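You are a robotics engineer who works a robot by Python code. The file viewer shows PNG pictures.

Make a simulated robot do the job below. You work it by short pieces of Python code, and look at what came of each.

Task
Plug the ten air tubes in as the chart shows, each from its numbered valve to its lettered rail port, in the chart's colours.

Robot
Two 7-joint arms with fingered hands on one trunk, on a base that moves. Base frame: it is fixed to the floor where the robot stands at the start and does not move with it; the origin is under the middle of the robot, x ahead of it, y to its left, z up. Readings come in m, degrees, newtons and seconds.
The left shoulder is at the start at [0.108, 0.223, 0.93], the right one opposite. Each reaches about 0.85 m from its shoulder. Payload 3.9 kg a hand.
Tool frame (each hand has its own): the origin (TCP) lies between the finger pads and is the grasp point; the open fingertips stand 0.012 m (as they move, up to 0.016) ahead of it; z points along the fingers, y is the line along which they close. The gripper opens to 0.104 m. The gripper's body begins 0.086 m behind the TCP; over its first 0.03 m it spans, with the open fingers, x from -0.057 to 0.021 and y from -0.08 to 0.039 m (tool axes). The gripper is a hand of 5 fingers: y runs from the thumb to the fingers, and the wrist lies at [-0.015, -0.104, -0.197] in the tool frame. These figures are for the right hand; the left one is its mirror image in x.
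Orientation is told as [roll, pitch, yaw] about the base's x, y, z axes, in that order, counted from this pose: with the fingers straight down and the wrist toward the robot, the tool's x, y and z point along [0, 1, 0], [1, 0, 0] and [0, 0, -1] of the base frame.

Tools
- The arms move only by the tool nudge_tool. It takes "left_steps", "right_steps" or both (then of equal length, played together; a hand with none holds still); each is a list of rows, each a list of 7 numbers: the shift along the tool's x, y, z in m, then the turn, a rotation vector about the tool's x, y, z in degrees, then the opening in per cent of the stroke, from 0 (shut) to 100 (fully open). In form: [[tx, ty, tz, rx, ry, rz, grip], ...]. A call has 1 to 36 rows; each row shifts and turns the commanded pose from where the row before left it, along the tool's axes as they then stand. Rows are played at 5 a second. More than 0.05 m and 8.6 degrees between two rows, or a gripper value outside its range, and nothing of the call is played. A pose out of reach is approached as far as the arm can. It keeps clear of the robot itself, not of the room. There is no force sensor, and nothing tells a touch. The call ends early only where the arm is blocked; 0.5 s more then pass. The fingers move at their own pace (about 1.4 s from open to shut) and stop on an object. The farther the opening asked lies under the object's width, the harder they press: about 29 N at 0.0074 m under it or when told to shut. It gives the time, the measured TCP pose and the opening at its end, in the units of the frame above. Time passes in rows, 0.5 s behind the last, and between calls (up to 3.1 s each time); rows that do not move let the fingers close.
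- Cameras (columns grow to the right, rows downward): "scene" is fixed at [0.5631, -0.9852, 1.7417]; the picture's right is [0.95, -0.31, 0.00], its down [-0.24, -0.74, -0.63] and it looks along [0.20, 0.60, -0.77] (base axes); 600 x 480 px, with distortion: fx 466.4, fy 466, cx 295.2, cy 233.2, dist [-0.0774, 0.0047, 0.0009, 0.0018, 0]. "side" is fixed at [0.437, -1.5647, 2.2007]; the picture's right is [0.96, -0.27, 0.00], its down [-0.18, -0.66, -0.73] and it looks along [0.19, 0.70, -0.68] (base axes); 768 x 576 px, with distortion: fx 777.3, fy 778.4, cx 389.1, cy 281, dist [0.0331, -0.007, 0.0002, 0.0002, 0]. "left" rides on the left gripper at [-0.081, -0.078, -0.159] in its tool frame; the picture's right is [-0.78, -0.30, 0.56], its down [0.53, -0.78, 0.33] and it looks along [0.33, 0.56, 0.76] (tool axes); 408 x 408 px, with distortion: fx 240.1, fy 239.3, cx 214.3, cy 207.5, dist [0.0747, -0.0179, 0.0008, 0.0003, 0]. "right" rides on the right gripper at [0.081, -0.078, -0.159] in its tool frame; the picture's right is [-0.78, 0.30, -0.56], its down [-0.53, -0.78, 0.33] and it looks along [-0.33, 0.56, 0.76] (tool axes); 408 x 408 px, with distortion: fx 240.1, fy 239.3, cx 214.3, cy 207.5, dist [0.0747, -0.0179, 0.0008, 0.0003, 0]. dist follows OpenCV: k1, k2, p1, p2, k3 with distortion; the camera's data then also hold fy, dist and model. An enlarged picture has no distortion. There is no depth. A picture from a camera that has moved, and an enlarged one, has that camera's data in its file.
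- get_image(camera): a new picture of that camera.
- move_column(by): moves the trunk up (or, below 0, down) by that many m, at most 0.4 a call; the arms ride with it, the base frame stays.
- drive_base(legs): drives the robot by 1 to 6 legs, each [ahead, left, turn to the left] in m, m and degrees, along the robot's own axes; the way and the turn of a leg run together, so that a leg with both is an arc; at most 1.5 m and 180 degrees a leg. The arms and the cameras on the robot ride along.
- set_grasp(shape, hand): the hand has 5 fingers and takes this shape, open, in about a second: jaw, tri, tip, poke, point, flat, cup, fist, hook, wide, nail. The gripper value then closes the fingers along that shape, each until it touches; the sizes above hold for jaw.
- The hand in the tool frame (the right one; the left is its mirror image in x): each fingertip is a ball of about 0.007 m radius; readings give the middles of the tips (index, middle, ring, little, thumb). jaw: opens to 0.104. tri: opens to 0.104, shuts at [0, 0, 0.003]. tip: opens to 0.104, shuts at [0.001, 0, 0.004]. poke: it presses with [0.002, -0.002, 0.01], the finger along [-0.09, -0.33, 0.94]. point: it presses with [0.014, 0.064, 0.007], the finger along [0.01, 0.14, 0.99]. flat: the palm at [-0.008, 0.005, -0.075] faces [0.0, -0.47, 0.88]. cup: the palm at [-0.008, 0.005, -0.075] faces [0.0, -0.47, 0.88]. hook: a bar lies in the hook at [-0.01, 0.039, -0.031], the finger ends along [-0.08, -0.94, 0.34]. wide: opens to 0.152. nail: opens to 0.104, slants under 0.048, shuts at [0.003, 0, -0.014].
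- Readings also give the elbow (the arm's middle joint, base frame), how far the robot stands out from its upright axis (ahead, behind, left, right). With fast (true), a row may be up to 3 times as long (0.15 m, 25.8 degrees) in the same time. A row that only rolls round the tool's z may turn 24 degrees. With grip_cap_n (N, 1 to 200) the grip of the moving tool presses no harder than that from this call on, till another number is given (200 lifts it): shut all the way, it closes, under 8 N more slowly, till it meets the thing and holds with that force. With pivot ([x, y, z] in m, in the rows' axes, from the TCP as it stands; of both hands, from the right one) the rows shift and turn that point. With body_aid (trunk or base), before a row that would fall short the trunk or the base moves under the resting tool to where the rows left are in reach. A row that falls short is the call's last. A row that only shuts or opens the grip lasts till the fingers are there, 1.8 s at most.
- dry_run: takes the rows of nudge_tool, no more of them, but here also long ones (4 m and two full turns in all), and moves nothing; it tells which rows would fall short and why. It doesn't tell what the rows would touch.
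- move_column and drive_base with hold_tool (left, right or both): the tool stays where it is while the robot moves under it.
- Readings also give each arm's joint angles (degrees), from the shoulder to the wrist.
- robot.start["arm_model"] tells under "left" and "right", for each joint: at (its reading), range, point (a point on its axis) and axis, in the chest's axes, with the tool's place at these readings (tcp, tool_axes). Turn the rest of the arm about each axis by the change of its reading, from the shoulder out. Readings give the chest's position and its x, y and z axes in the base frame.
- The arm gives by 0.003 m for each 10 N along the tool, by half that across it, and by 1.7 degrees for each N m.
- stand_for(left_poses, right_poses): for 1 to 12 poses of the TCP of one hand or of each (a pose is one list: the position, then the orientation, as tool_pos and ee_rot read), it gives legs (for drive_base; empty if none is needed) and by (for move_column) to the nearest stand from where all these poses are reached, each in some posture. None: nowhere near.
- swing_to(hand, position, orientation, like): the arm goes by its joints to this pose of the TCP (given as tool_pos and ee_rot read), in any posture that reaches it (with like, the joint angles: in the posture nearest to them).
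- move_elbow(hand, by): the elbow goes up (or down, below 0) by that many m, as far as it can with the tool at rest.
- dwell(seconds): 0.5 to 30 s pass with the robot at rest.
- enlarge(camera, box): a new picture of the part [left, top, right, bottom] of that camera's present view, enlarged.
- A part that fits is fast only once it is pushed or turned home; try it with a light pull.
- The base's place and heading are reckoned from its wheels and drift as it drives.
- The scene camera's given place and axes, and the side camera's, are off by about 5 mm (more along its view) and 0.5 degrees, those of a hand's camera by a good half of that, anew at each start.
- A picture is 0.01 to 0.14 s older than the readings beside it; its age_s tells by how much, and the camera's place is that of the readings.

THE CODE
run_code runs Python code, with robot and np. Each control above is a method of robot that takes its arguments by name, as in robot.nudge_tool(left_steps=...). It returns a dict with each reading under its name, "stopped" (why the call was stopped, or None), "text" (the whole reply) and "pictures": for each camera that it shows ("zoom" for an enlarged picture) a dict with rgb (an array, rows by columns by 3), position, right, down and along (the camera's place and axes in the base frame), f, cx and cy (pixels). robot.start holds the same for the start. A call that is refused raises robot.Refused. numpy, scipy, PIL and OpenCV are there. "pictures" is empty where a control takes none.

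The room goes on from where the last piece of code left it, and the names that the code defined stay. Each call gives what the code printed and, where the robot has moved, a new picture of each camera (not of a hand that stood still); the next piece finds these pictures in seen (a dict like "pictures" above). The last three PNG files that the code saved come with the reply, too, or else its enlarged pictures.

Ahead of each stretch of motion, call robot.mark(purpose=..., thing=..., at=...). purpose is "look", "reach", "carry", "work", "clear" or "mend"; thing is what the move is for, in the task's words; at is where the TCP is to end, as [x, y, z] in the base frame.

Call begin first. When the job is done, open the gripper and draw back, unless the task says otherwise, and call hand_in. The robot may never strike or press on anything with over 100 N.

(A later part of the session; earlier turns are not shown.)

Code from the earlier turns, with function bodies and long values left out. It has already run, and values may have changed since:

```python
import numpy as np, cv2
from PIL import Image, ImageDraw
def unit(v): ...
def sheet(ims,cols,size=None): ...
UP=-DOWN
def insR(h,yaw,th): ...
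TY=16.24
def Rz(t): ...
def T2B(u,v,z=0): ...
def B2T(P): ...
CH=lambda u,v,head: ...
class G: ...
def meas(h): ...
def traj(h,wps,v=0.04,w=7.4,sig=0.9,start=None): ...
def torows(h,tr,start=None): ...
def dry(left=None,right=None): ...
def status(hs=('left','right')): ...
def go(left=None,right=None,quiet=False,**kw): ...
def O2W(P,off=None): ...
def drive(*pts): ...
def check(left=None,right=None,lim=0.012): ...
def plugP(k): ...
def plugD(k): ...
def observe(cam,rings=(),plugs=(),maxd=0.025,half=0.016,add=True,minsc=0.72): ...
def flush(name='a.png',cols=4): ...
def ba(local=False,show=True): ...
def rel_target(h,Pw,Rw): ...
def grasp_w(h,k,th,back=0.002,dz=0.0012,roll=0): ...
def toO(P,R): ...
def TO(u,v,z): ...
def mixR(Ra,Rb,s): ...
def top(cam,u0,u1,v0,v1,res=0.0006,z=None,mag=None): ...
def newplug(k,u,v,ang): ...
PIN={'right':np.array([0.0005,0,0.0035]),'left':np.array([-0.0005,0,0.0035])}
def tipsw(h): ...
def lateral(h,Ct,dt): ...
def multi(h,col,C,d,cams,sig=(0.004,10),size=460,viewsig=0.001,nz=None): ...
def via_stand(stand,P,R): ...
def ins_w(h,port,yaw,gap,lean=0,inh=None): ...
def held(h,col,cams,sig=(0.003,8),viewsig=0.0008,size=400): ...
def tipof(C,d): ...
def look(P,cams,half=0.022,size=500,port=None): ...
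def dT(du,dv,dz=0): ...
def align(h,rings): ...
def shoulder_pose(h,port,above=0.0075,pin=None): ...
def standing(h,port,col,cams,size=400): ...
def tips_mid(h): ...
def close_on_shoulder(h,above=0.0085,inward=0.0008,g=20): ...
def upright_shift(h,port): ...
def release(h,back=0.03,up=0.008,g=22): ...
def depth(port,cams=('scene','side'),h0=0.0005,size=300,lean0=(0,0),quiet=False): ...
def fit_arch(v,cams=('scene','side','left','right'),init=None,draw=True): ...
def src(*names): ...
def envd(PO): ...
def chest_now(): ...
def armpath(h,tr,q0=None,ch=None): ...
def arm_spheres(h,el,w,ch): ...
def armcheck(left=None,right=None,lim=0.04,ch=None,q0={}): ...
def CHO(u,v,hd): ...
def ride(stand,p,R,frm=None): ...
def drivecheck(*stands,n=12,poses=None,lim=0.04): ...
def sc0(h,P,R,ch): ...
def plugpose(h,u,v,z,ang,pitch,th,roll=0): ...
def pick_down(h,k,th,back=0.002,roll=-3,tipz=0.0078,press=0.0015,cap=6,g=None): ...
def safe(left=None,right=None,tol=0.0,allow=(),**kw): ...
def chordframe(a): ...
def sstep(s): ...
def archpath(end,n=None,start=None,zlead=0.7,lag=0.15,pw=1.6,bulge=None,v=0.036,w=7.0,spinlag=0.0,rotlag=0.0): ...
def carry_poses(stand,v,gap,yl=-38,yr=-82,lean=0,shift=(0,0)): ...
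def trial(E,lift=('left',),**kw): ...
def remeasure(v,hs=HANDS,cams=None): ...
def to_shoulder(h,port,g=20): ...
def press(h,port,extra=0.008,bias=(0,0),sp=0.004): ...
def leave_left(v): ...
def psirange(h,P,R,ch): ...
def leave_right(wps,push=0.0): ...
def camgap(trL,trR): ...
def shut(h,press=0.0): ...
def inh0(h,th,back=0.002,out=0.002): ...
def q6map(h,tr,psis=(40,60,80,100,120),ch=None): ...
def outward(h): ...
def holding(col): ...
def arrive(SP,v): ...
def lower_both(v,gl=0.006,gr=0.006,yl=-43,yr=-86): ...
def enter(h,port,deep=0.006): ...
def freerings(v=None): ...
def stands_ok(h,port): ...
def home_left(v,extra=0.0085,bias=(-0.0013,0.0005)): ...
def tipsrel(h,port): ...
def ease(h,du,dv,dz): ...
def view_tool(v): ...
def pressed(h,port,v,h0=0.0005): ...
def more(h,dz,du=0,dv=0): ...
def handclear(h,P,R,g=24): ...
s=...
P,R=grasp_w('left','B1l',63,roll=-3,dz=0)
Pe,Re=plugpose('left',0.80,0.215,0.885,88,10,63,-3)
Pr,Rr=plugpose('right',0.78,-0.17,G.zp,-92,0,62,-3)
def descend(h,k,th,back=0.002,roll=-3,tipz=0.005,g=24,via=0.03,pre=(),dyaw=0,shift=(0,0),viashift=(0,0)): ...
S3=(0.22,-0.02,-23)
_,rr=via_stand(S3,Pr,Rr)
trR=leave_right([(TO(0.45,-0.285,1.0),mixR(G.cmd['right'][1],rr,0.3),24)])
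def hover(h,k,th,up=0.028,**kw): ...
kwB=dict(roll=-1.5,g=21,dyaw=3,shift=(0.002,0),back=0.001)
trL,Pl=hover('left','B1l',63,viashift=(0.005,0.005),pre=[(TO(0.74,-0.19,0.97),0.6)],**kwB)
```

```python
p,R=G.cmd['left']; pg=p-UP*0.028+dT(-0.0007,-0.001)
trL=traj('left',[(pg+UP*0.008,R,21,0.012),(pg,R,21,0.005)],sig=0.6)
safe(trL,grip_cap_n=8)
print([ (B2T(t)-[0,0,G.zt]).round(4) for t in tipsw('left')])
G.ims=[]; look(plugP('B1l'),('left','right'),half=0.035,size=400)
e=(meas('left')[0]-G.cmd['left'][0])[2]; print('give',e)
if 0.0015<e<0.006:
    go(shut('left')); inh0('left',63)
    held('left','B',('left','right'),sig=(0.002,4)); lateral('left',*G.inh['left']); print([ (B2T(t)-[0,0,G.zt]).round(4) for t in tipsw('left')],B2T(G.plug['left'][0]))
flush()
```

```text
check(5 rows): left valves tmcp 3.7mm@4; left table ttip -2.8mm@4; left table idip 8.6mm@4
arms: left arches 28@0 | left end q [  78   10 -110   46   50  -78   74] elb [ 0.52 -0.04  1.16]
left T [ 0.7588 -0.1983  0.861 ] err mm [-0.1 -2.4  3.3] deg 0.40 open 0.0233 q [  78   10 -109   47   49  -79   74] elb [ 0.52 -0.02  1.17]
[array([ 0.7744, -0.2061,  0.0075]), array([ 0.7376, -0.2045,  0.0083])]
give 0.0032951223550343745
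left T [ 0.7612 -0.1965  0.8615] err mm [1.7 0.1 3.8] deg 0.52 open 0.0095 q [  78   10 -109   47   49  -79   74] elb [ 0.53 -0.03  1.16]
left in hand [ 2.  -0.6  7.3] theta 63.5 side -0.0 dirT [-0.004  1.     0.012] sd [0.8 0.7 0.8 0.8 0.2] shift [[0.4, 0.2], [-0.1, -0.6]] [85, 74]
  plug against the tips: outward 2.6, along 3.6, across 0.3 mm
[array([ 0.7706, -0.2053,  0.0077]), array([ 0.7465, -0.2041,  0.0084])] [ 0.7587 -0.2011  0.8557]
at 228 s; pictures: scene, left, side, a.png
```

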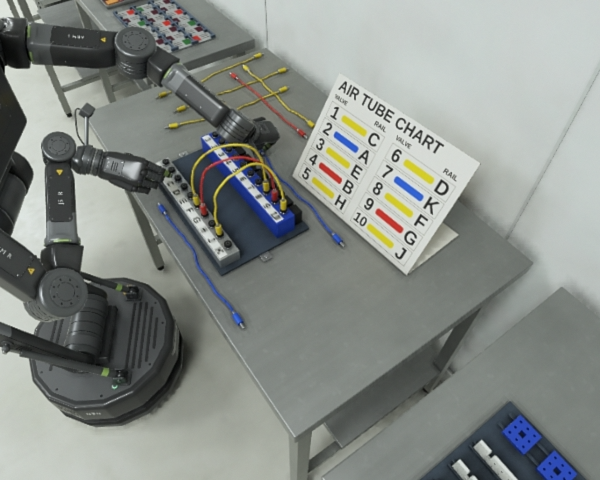

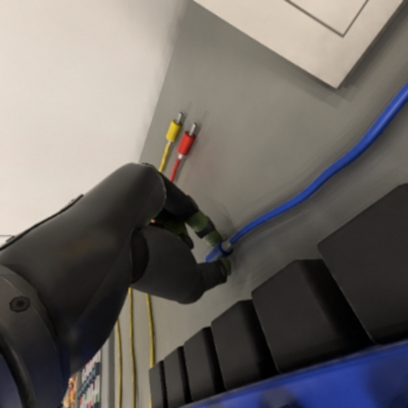

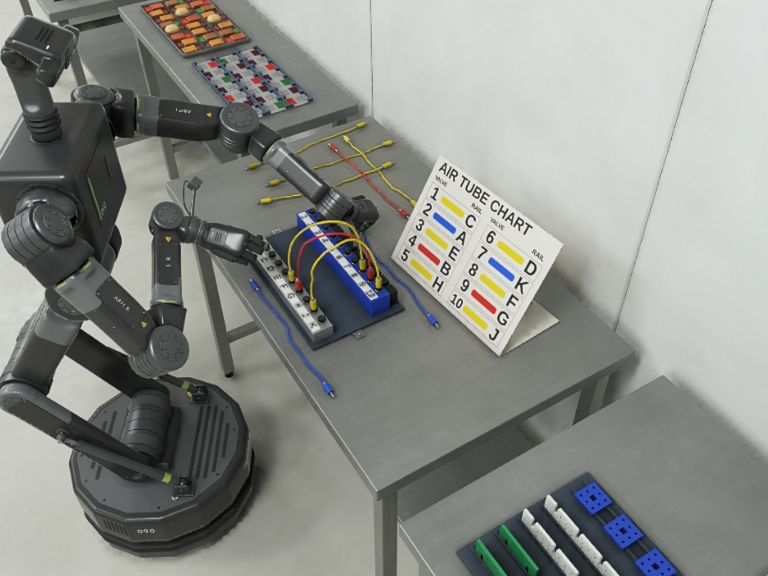

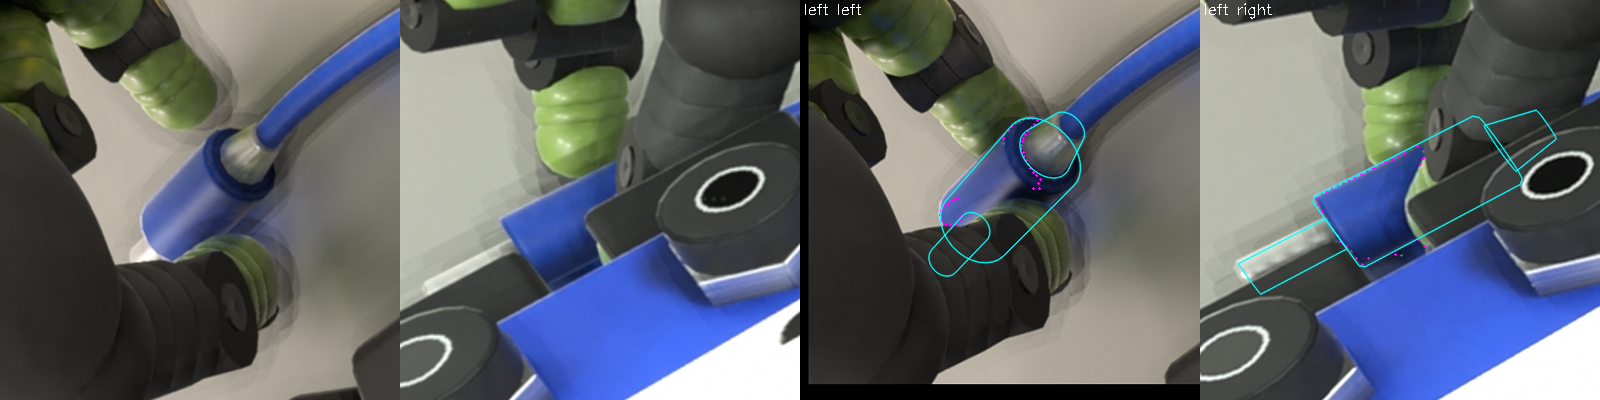

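```python
p,R=G.cmd['left']
P1,R1_=toO(*plugpose('left',0.76,-0.15,0.882,89,6,63,-1.5)); P2,R2_=toO(*plugpose('left',0.757,0.08,0.886,88,7,63,-1.5))
robot.mark(purpose='carry',thing='blue air tube',at=[float(x) for x in O2W(P2)])
trL=traj('left',[(p+UP*0.013+dT(0.002,0),R,0,0.008),(P1,R1_,0,0.022),(P2,R2_,0,0.035)])
safe(trL)
G.ims=[]
held('left','B',('left','scene','side')); lateral('left',*G.inh['left']); 
G.ims.append(top('scene',0.65,0.95,-0.45,0.15,res=0.001)); flush()
print(B2T(O2W(ride(S3,*G.cmd['left'])[0])),B2T(O2W(ride(S3,*G.cmd['right'])[0]))); drivecheck(S3)
```

```text
check(14 rows): left table ttip -1.8mm@0; left table idip 9.5mm@0; left valves tmcp 5.3mm@0
arms: left arches 31@1 | left end q [  81   65 -108   96   36  -68   74] elb [0.5  0.26 1.21]
left T [0.7561 0.0886 0.8886] err mm [-0.1 -0.3 -0.8] deg 0.39 open 0.0078 q [  88   64 -116   96   38  -67   77] elb [0.5  0.26 1.22]
left in hand [ 1.8 -0.5  7.5] theta 68.7 side 0.9 dirT [ 0.054  0.998 -0.023] sd [0.6 1.8 1.4 0.9 0.8] shift [[0.3, 0.4], [0.1, -0.1], [0.3, -0.3]] [138, 46, 48]
  plug against the tips: outward 3.5, along 3.1, across 0.2 mm
[0.8392 0.2393 0.8895] [ 0.5772 -0.1585  1.    ]
drive: left table 29@0.08; right arches 39@0.08
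at 233 s; pictures: scene, left, side
```

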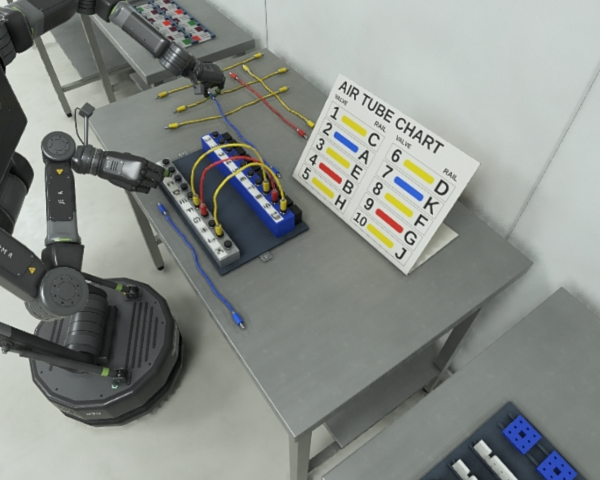

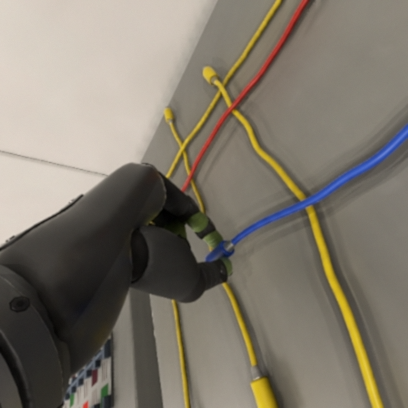

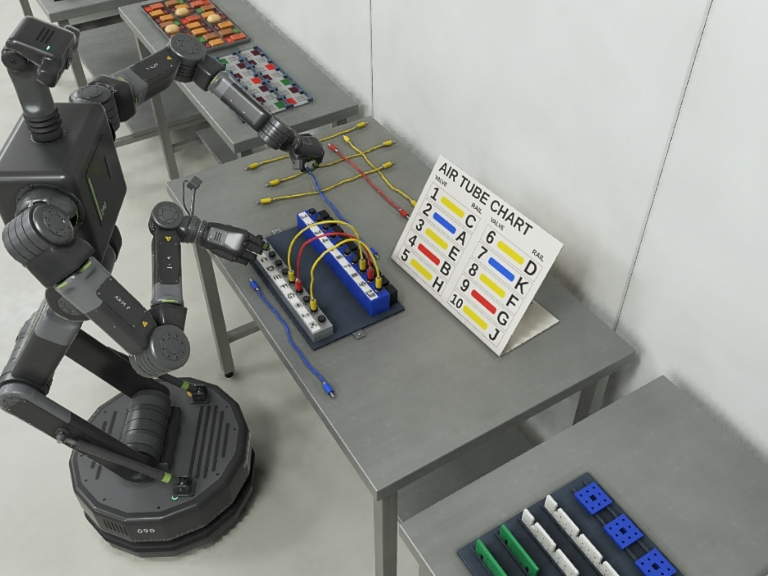

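```python
G.nimg=0
def flush(name=None,cols=4):
    if G.ims: G.nimg+=1; sheet(G.ims,min(cols,len(G.ims))).save('v%03d.png'%G.nimg)
    G.ims=[]
held('left','B',('left','scene','side')); lateral('left',*G.inh['left']); 
G.ims.append(top('scene',0.65,0.95,-0.45,0.15,res=0.001)); flush()
```

```text
left in hand [ 2.  -0.4  8. ] theta 69.0 side 0.4 dirT [ 0.045  0.999 -0.017] sd [0.6 1.8 1.4 0.8 0.8] shift [[0.3, 0.4], [0.1, -0.3], [0.3, -0.1]] [140, 45, 52]
  plug against the tips: outward 3.8, along 3.5, across 0.3 mm
at 233 s; pictures: none, as the robot has not moved
```

```python
def flush(name='a.png',cols=4):
    if G.ims:
        im=sheet(G.ims,min(cols,len(G.ims))); s=min(1,1800/max(im.size))
        (im if s==1 else im.resize((int(im.size[0]*s),int(im.size[1]*s)),Image.LANCZOS)).save(name)
    G.ims=[]
held('left','B',('left','scene','side')); flush(); 
G.ims.append(top('scene',0.65,0.95,-0.45,0.15,res=0.0008)); flush('b.png')
```

```text
left in hand [ 2.1 -0.2  8.3] theta 69.0 side 0.4 dirT [ 0.045  0.999 -0.016] sd [0.6 1.8 1.4 0.8 0.8] shift [[0.2, 0.4], [0.1, -0.2], [0.3, -0.1]] [138, 45, 52]
at 233 s; pictures: a.png, b.png
```

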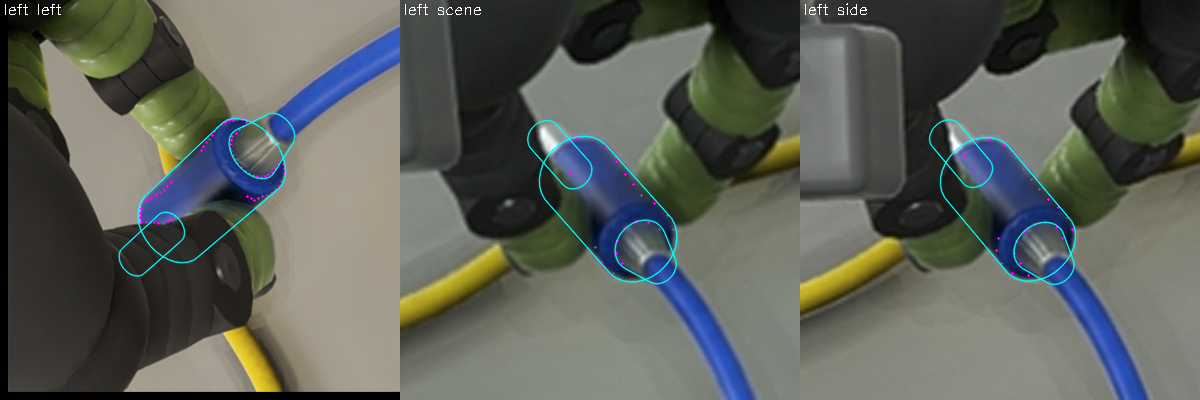

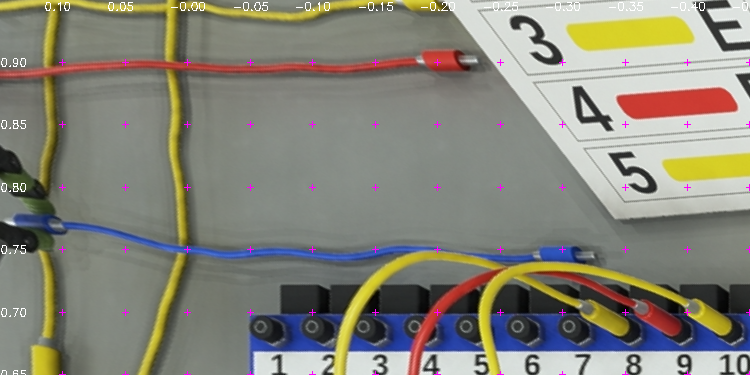

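```python
robot.mark(purpose='carry',thing='blue air tube',at=[float(x) for x in O2W(ride(S3,*G.cmd['left'])[0])])
drive(S3); status()
G.ims=[]
observe('right',rings=freerings()); observe('left',rings=freerings(),plugs=['Y5l','R1l']); ba(local=True); G.ims=[]
held('left','B',('left','scene','side')); lateral('left',*G.inh['left']); flush()
G.ims.append(top('scene',0.65,0.95,-0.3,0.3,res=0.0008)); flush('b.png')
```

```text
base [  0.216  -0.01  -22.24 ] None
left T [0.8375 0.2514 0.8884] err mm [0. 0. 0.] deg 0.00 open 0.0078 q [  87   64 -116   97   37  -67   77] elb [0.57 0.4  1.22]
right T [ 0.5776 -0.1487  1.0006] err mm [0. 0. 0.] deg 0.00 open 0.0248 q [  36   16  -75  131  -26 -107  112] elb [ 0.29 -0.36  0.99]
right 1(-1.5,0.0) 2(-1.6,-0.0) B(-1.8,-0.3) 3(-1.6,-0.1) C(-1.8,-0.3)
left Y5l(0.5,-3.7,5.4deg) rim 0.54 R1l(0.6,-2.8,4.0deg) rim 0.55
off [ 1.4 -8.6] -0.56 rms 0.20
 nz right [0.  0.3 0.3] [ 0.01  0.01 -0.  ]
 nz left [-0.2 -0.  -0.1] [ 0.   -0.01 -0.  ]
left in hand [ 2.3 -0.8  7.5] theta 71.3 side -1.3 dirT [-0.105  0.994  0.024] sd [0.6 1.9 1.4 1.4 1.4] shift [[0.1, 0.9], [0.5, -0.1], [0.5, -0.1]] [135, 35, 42]
  plug against the tips: outward 3.5, along 3.5, across -0.1 mm
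at 235 s; pictures: scene, right, left, side, a.png, b.png
```

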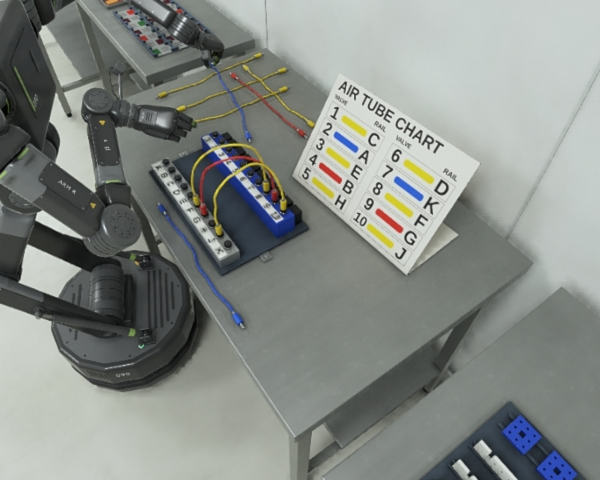

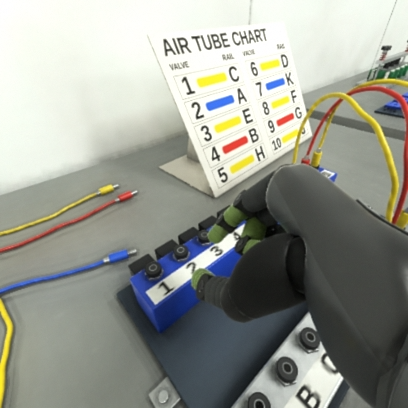

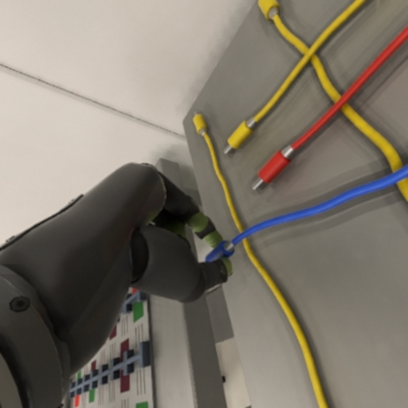

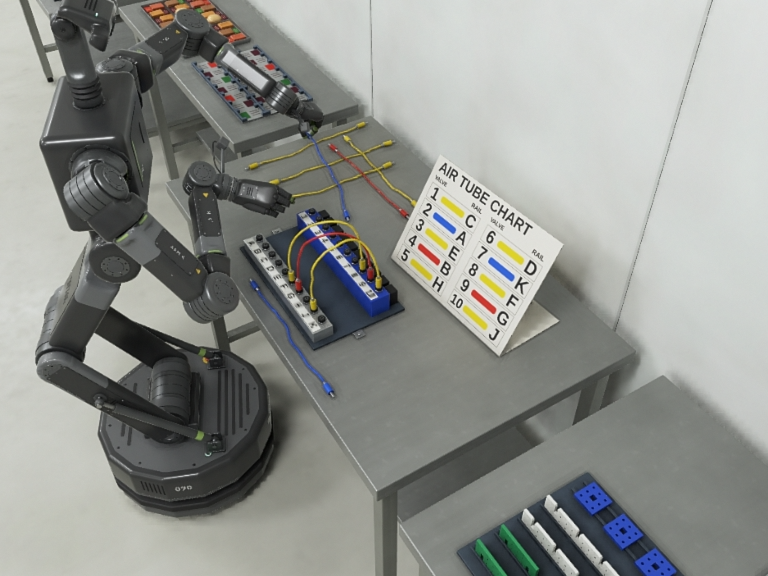

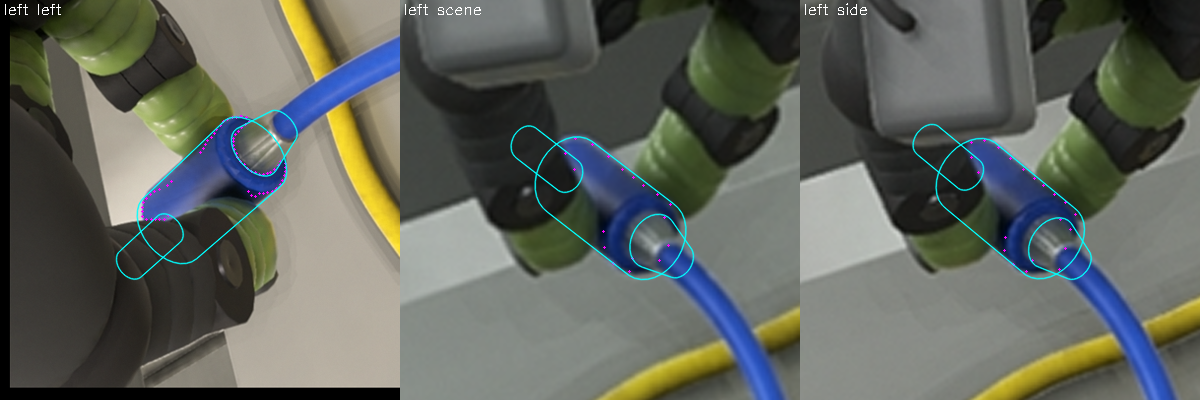

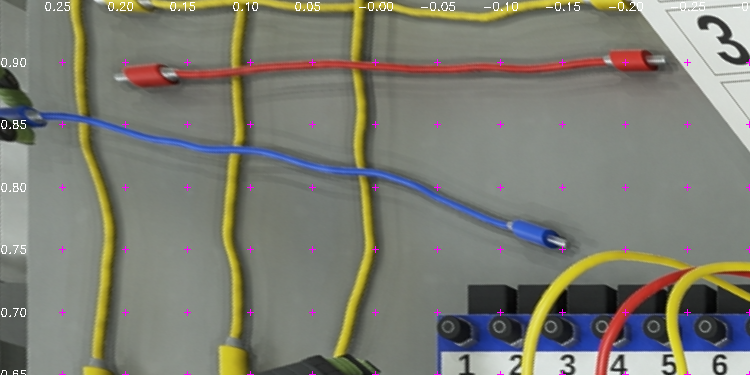

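```python
newplug('B1r2',0.762,-0.128,-112)
G.ims=[]
observe('right',rings=freerings(),plugs=['B1r2'],half=0.006); observe('scene',plugs=['B1r2']); observe('side',plugs=['B1r2']); ba(local=True,show=False)
print(B2T(plugP('B1r2')),np.degrees(G.PL['B1r2'][2])-TY)
C,d,Ct,dt=multi('right','B',plugP('B1r2'),plugD('B1r2'),('right','scene','side'),size=320,viewsig=0.0006); flush(cols=3)
trR,Pr=descend('right','B1r2',60,g=24,via=0.04,pre=[(TO(0.70,-0.11,0.985),0.7)],back=0.001,tipz=0.0045)
check(right=trR); armcheck(right=trR); dry(right=trR)
```

```text
right 1(0.4,0.0) 2(0.3,-0.0) B(0.1,-0.1) 3(0.3,-0.1) C(0.1,-0.2) B1r2(1.2,0.9,2.7deg) rim 0.94
scene B1r2(1.1,-1.0,4.0deg) rim 0.73
side B1r2(1.0,-0.5,3.9deg) rim 0.75
[ 0.7631 -0.128   0.8575] -108.66462448134263
right plug T [ 0.7636 -0.1277  0.8567] dir [-0.306 -0.951 -0.043] tool [ 29.5  27.6 233.3] theta 115.2 side 40.0 shift [[0.4, 0.3], [-0.0, -0.3], [0.1, -0.2]] [151, 63, 67]
check(16 rows): both hands cam/cam 16.1mm@10; right table ttip -2.3mm@15; right table idip 9.9mm@15
arms: right joint margin -4@15; both arms 16@10 | right end q [ 63 -27 -88  31  16 -80  57] elb [ 0.44 -0.17  1.11]
dry(16 rows): right hand would fall short: row 12, 13, 14, 15 (row 12: joint 2 at its end (1 is at the shoulder); short by 0.008 m and 1.0 degrees; the last pose is in reach with the trunk moved by -0.1 m; with body_aid the robot looks for a place from which the rows are in reach)
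right fingertips at the last pose, as now bent (base frame): [[0.784, 0.101, 0.856], [0.76, 0.12, 0.903], [0.755, 0.109, 0.918], [0.753, 0.103, 0.93], [0.745, 0.102, 0.855]]
at 235 s; pictures: scene, side, a.png
```

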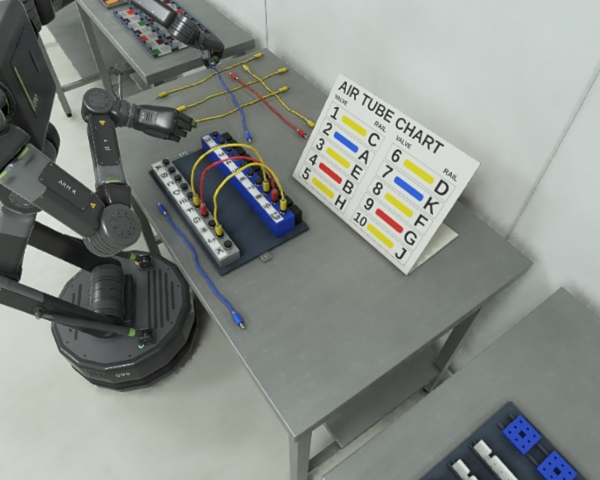

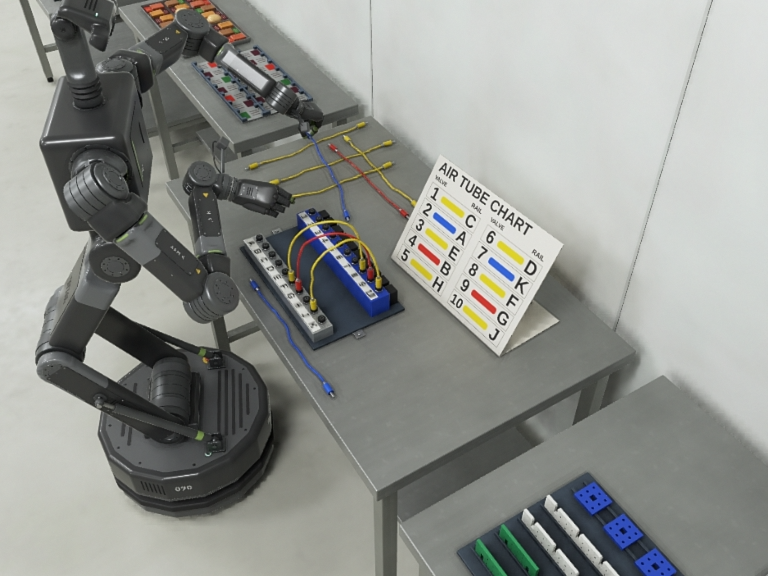

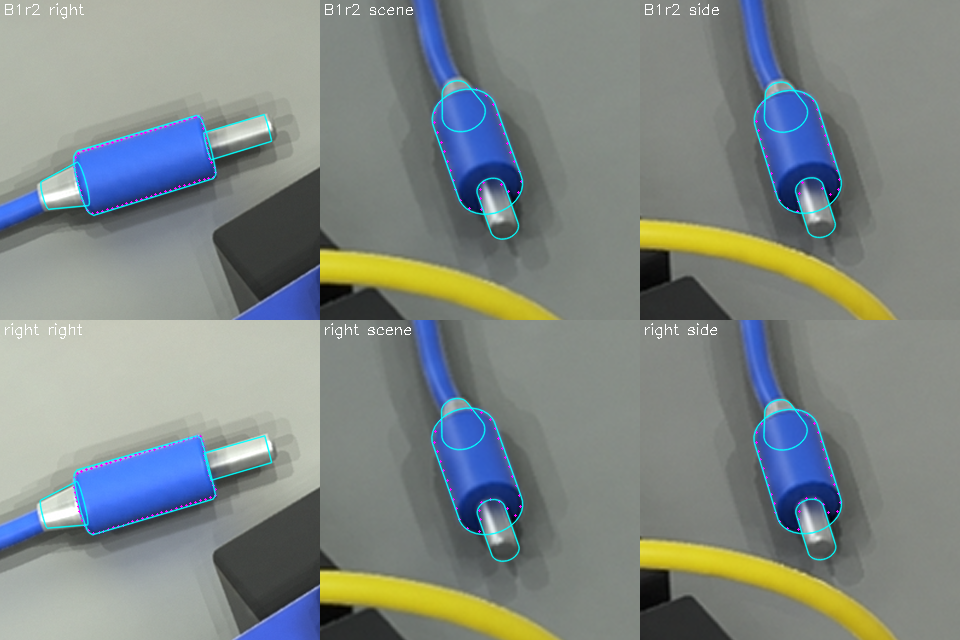

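```python
for th,dy in ((63,4),(65,5),(66,7)):
    trR,Pr=descend('right','B1r2',th,g=24,via=0.04,pre=[(TO(0.70,-0.13,0.985),0.7)],back=0.001,tipz=0.0045,dyaw=dy)
    print(th,dy); check(right=trR); armcheck(right=trR); print(robot.dry_run(right_steps=torows('right',trR))['text'][:150])
```

```text
63 4
check(16 rows): both hands cam/cam 29.9mm@11; right table ttip -2.3mm@15; right table idip 10.3mm@15
arms: both arms 30@11; right joint margin 3@15 | right end q [ 63 -20 -88  42  16 -80  57] elb [ 0.44 -0.21  1.1 ]
every row is in reach
right fingertips at the last pose, as now bent (base frame): [[0.784, 0.102, 0.856], [0.759, 0.117, 0.904], [0.755, 0.105, 0.919
65 5
check(16 rows): both hands cam/cam 34.9mm@11; right table ttip -2.3mm@15; right table idip 10.5mm@15
arms: right joint margin 5@14; both arms 35@11 | right end q [ 62 -18 -84  46  14 -79  56] elb [ 0.44 -0.22  1.1 ]
every row is in reach
right fingertips at the last pose, as now bent (base frame): [[0.784, 0.102, 0.856], [0.759, 0.115, 0.904], [0.755, 0.103, 0.919
66 7
check(16 rows): both hands cam/cam 41.7mm@11; right table ttip -2.3mm@15; right table idip 10.6mm@15
arms: both arms 42@11; right joint margin 7@15 | right end q [ 60 -16 -81  49  11 -79  54] elb [ 0.43 -0.23  1.09]
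every row is in reach
right fingertips at the last pose, as now bent (base frame): [[0.784, 0.103, 0.856], [0.759, 0.114, 0.905], [0.755, 0.101, 0.918
at 235 s; pictures: scene, side
```

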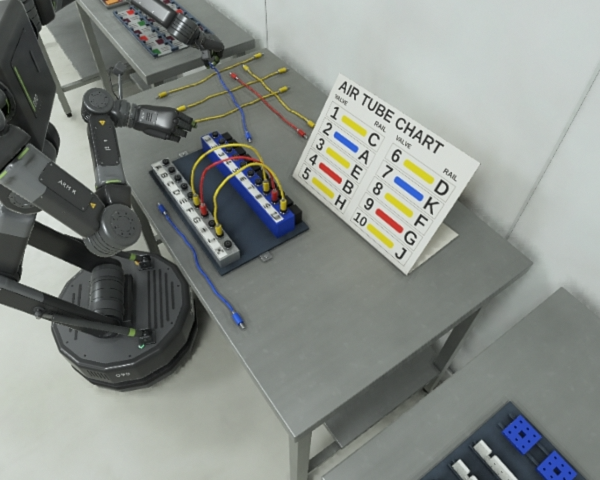

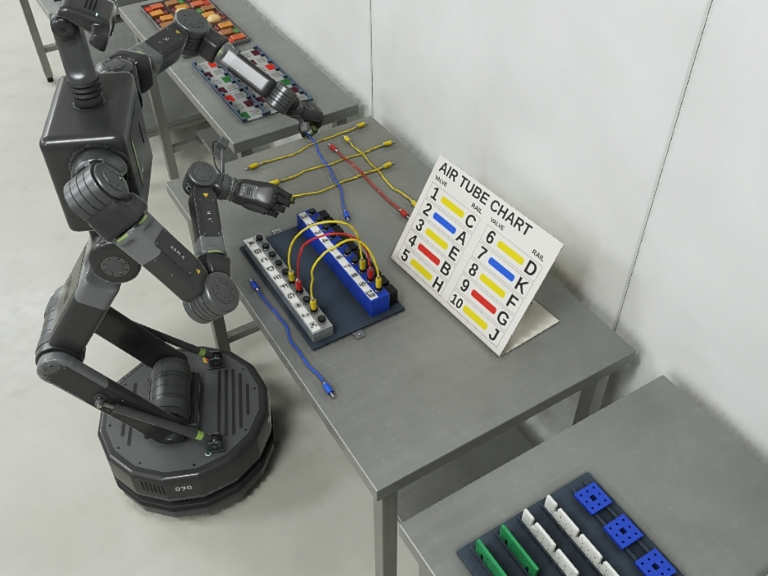

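```python
def give(h): return (meas(h)[0]-G.cmd[h][0])[2]
def across(h,k):
    t=tipsw(h); y=unit(t[0]-t[1]); return (plugP(k)-(t[0]+t[1])/2)@y
def grab(hs,col,keys,cams=None,press=0.0005):
    for h in hs:
        print(h,'give %.1f across %.1f'%(give(h)*1000,across(h,keys[h])*1000),'tips',[round((t[2]-G.zt)*1000,1) for t in tipsw(h)])
        if not(0.001<give(h)<0.0065 and max(t[2] for t in tipsw(h))-G.zt<0.0125): print('NOT DOWN'); return False
    go(**{h:shut(h,press) for h in hs},grip_cap_n=8)
    for h in hs:
        held(h,col,(cams or {}).get(h,(h,'scene','side')),sig=(0.002,4)); lateral(h,*G.inh[h])
    return True
trR,Pr=descend('right','B1r2',64,g=24,via=0.04,pre=[(TO(0.70,-0.13,0.985),0.7)],back=0.001,tipz=0.0045,dyaw=4.5)
robot.mark(purpose='reach',thing='blue air tube',at=[float(x) for x in Pr])
safe(right=trR,grip_cap_n=8)
G.ims=[]; grab(['right'],'B',{'right':'B1r2'}); flush()
```

```text
check(16 rows): both hands cam/cam 32.3mm@11; right table ttip -2.3mm@15; right table idip 10.4mm@15
arms: right joint margin 4@15; both arms 32@11 | right end q [ 62 -19 -86  44  15 -80  57] elb [ 0.44 -0.21  1.1 ]
right T [ 0.7639 -0.114   0.8637] err mm [0.7 1.9 4.9] deg 0.10 open 0.0233 q [ 64 -19 -90  45  18 -80  59] elb [ 0.44 -0.21  1.11]
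right give 4.9 across -0.9 tips [np.float64(11.3), np.float64(10.0)]
right T [ 0.7647 -0.1146  0.8614] err mm [1.6 1.4 3.1] deg 0.32 open 0.0091 q [ 64 -19 -90  45  18 -80  59] elb [ 0.44 -0.21  1.11]
right in hand [-0.6 -4.1  5.2] theta 64.1 side 0.2 dirT [-0.242 -0.97   0.004] sd [0.5 0.7 0.6 1.  0.9] shift [[-0.0, 0.3], [0.3, -0.4], [0.4, -0.4]] [171, 51, 55]
  plug against the tips: outward 1.6, along 0.8, across -1.0 mm
at 242 s; pictures: scene, right, side, a.png
```

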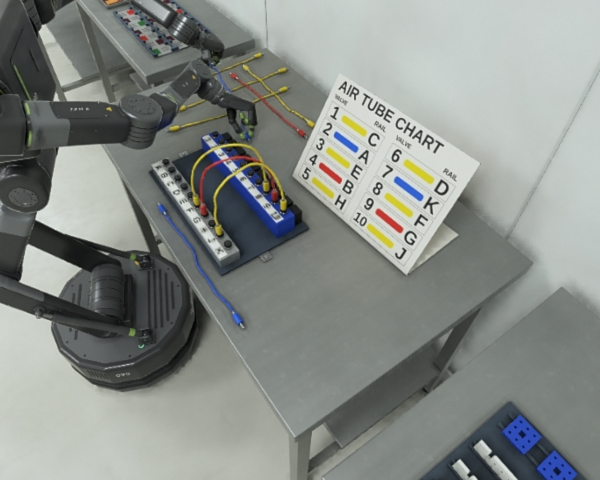

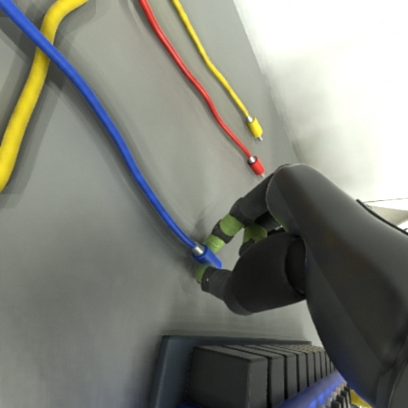

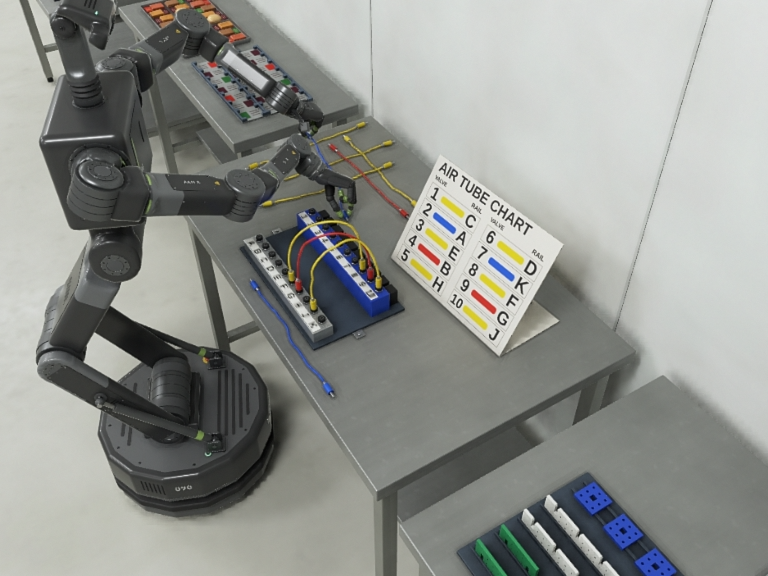

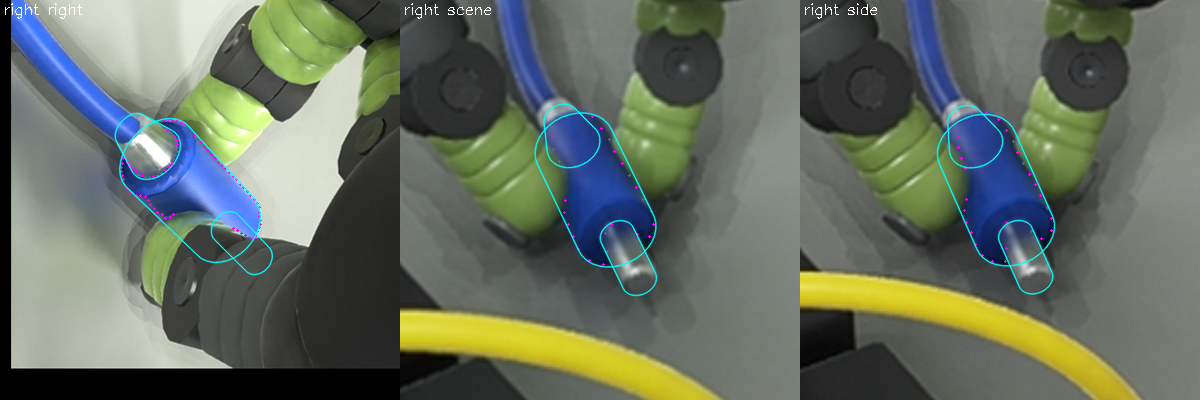

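```python
for st in [(0.11,-0.17,-30),(0.12,-0.15,-30),(0.12,-0.12,-32),(0.13,-0.15,-34)]:
    ch=CH(*st); R10=insR('right',TY-25,62)
    print(st,[(round(float(a),2),b) for a,b in (psirange('left',*ins_w('left','7',-40,0),ch),psirange('right',*ins_w('right','K',-90,0),ch),psirange('right',G.po['10']+UP*0.035,R10,ch))])
print(handclear('left',*ins_w('left','7',-40,-0.004),g=9),'|',handclear('right',*ins_w('right','K',-90,-0.004),g=9),'|',handclear('right',*ins_w('right','K',-80,-0.004),g=9),'|',handclear('right',*ins_w('right','K',-70,-0.004),g=9))
SP=(0.12,-0.14,-31)
E=carry_poses(SP,'7',0.2,yl=-42,yr=-85,shift=(0.0,0.0))
print({h:B2T(O2W(E[h][0])) for h in E})
trL,trR=trial(E,lift=('right',),lag=0.1,zlead=0.8,spinlag=0.2)
camgap(trL,trR); drivecheck(SP,poses=E); q6map('left',trL,(80,100,120))
```

```text
(0.11, -0.17, -30) [(0.89, (-135, 135)), (2.11, (0, 125)), (3.06, (-29, 135))]
(0.12, -0.15, -30) [(0.89, (-135, 135)), (2.01, (0, 125)), (3.13, (-35, 135))]
(0.12, -0.12, -32) [(0.89, (-135, 135)), (2.16, (0, 125)), (2.63, (-140, 140))]
(0.13, -0.15, -34) [(0.89, (-135, 135)), (2.06, (0, 125)), (2.87, (-29, 135))]
valves:lpip 16 ports:rdip 16 arches:itip 26 | rail:rpip 17 ports:tip2 12 arches:tip2 16 | rail:rpip 16 ports:ttip 16 arches:tip2 20 | rail:lpip 14 ports:ttip 16 arches:ttip 23
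{'left': array([ 0.7856, -0.1555,  1.1539]), 'right': array([ 0.6408, -0.3005,  1.13  ])}
arch path: 19 rows, span 0.382 -> 0.194, twist {'left': 10, 'right': 27}
check(21 rows): right table ttip 2.3mm@0; both hands cam/cam 38.7mm@1
arms: right joint margin 5@0; both arms 39@1 | left end q [ 80  46 -80  81 144 -32  12] elb [0.62 0.3  1.2 ] | right end q [ 47  33 -52 131  -1 -95 134] elb [ 0.28 -0.46  1.06]
every row is in reach
[41, 38, 41, 51, 69, 89, 111, 134, 158, 181, 204, 225, 245, 264, 252, 237, 221, 204, 190, 181, 178]
drive: right arches 30@0.08
80   24/ -79   26/ -78   35/ -75   47/ -71   61/ -65   75/ -59   87/ -52  100/ -46  114/ -39  131/ -35  138/ -34
100   33/ -71   35/ -71   43/ -65   54/ -58   68/ -50   84/ -43  101/ -37  120/ -32  142/ -28  165/ -27  173/ -28
120   41/ -62   42/ -61   48/ -54   58/ -45   75/ -35   97/ -27  125/ -23  156/ -21 -175/ -23 -154/ -29 -149/ -31
at 242 s; pictures: scene, side
```

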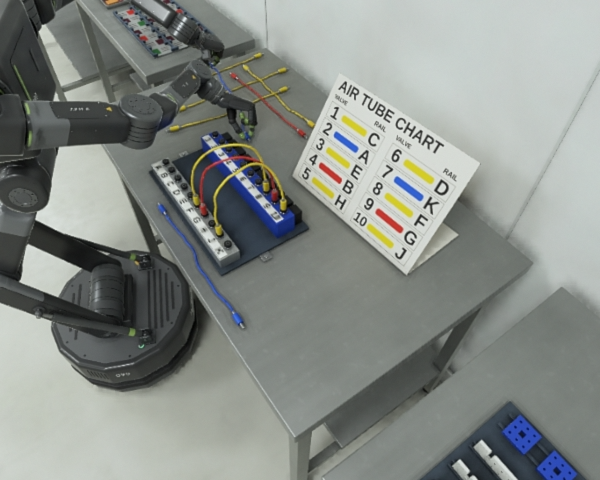

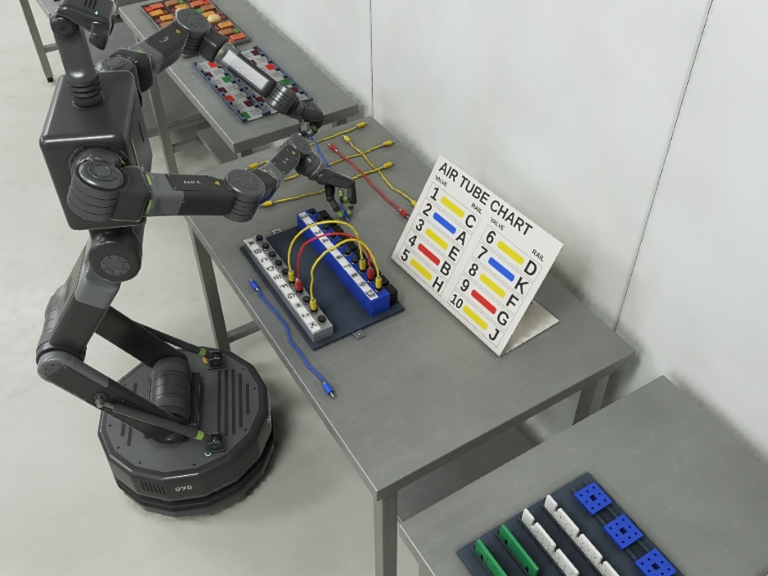

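```python
E=carry_poses(SP,'7',0.205,yl=-42,yr=-76,shift=(0.0,0.0))
trL,trR=trial(E,lift=('right',),lag=0.1,zlead=0.8,spinlag=0.2)
robot.mark(purpose='carry',thing='blue air tube',at=[float(x) for x in G.po['7']+UP*0.035])
safe(trL,trR)
G.ims=[]; ok=holding('B'); flush(cols=3); print(ok)
if ok: arrive(SP,'7'); flush('b.png',cols=3)
```

```text
arch path: 19 rows, span 0.382 -> 0.194, twist {'left': 10, 'right': 18}
check(21 rows): right table ttip 2.3mm@0; both hands cam/cam 38.7mm@1
arms: right joint margin 5@0; both arms 39@1 | left end q [ 80  47 -81  81 144 -32  13] elb [0.62 0.3  1.2 ] | right end q [ 43  36 -44 132   7 -84 126] elb [ 0.25 -0.46  1.05]
every row is in reach
check(21 rows): right table ttip 2.3mm@0; both hands cam/cam 38.7mm@1
arms: right joint margin 5@0; both arms 39@1 | left end q [ 80  47 -81  81 144 -32  13] elb [0.62 0.3  1.2 ] | right end q [ 43  36 -44 132   7 -84 126] elb [ 0.25 -0.46  1.05]
left T [ 0.7851 -0.1448  1.1612] err mm [0.  0.2 2.3] deg 0.12 open 0.0081 q [ 77  47 -74  82 137 -34  18] elb [0.61 0.31 1.19]
right T [ 0.6438 -0.2927  1.1328] err mm [ 1.3 -0.3 -2.2] deg 0.19 open 0.0086 q [ 46  37 -48 132   7 -86 129] elb [ 0.26 -0.47  1.06]
left in hand [0.6 0.3 8.5] theta 65.2 side 2.5 dirT [-0.004 -0.127 -0.992] sd [0.5 0.8 0.6 1.1 0.6] shift [[0.4, 1.3], [0.5, -0.4], [0.8, -0.3]] [129, 91, 91]
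  plug against the tips: outward 4.1, along 2.3, across 1.4 mm
right in hand [ 0.7 -4.8  4.9] theta 66.5 side -0.0 dirT [-0.042 -0.012 -0.999] sd [0.6 0.8 0.8 0.7 1. ] shift [[-0.1, 0.0], [-0.0, 0.1], [0.2, 0.1]] [172, 57, 58]
  plug against the tips: outward 1.7, along -0.2, across -1.6 mm
True
drive: right arches 33@0.08
base [  0.124  -0.138 -29.94 ] None
left 6(0.2,1.3) 7(0.3,1.3) H(0.3,0.4)
right 6(0.5,2.1) K(0.1,1.5)
off [ 1.6 -9.9] -0.69 rms 0.31
 nz left [0.  0.4 0.2] [-0.09  0.02  0.09]
 nz right [0.  0.3 0.5] [-0.02 -0.02 -0.1 ]
left in hand [0.7 0.6 8.7] theta 65.7 side 2.9 dirT [-0.011 -0.122 -0.993] sd [0.5 0.8 0.6 0.9 0.5] shift [[0.2, 0.3], [0.0, -0.1], [0.3, -0.0]] [126, 98, 94]
  plug against the tips: outward 4.3, along 2.5, across 1.7 mm
right in hand [-0.4 -3.7  5.9] theta 67.4 side 0.9 dirT [-0.056 -0.026 -0.998] sd [0.5 0.7 0.8 0.7 0.8] shift [[-0.1, -0.1], [-0.1, 0.8], [-0.0, -0.8]] [173, 68, 69]
  plug against the tips: outward 2.4, along 0.6, across -1.4 mm
  left -> 7: tip off (u,v) 0.48 -1.49, height 207.25 mm; lean -0.6 -7.0 deg
  right -> K: tip off (u,v) 2.27 0.09, height 204.49 mm; lean -3.2 -1.5 deg
left T [ 0.6654 -0.3461  1.1604] err mm [0. 0. 0.] deg 0.00 open 0.0081 q [ 77  47 -74  82 137 -34  18] elb [0.56 0.13 1.19]
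right T [ 0.5047 -0.4743  1.1351] err mm [0. 0. 0.] deg 0.00 open 0.0067 q [ 46  37 -47 132   7 -86 129] elb [ 0.1  -0.6   1.06]
at 248 s; pictures: scene, right, left, side, a.png, b.png
```

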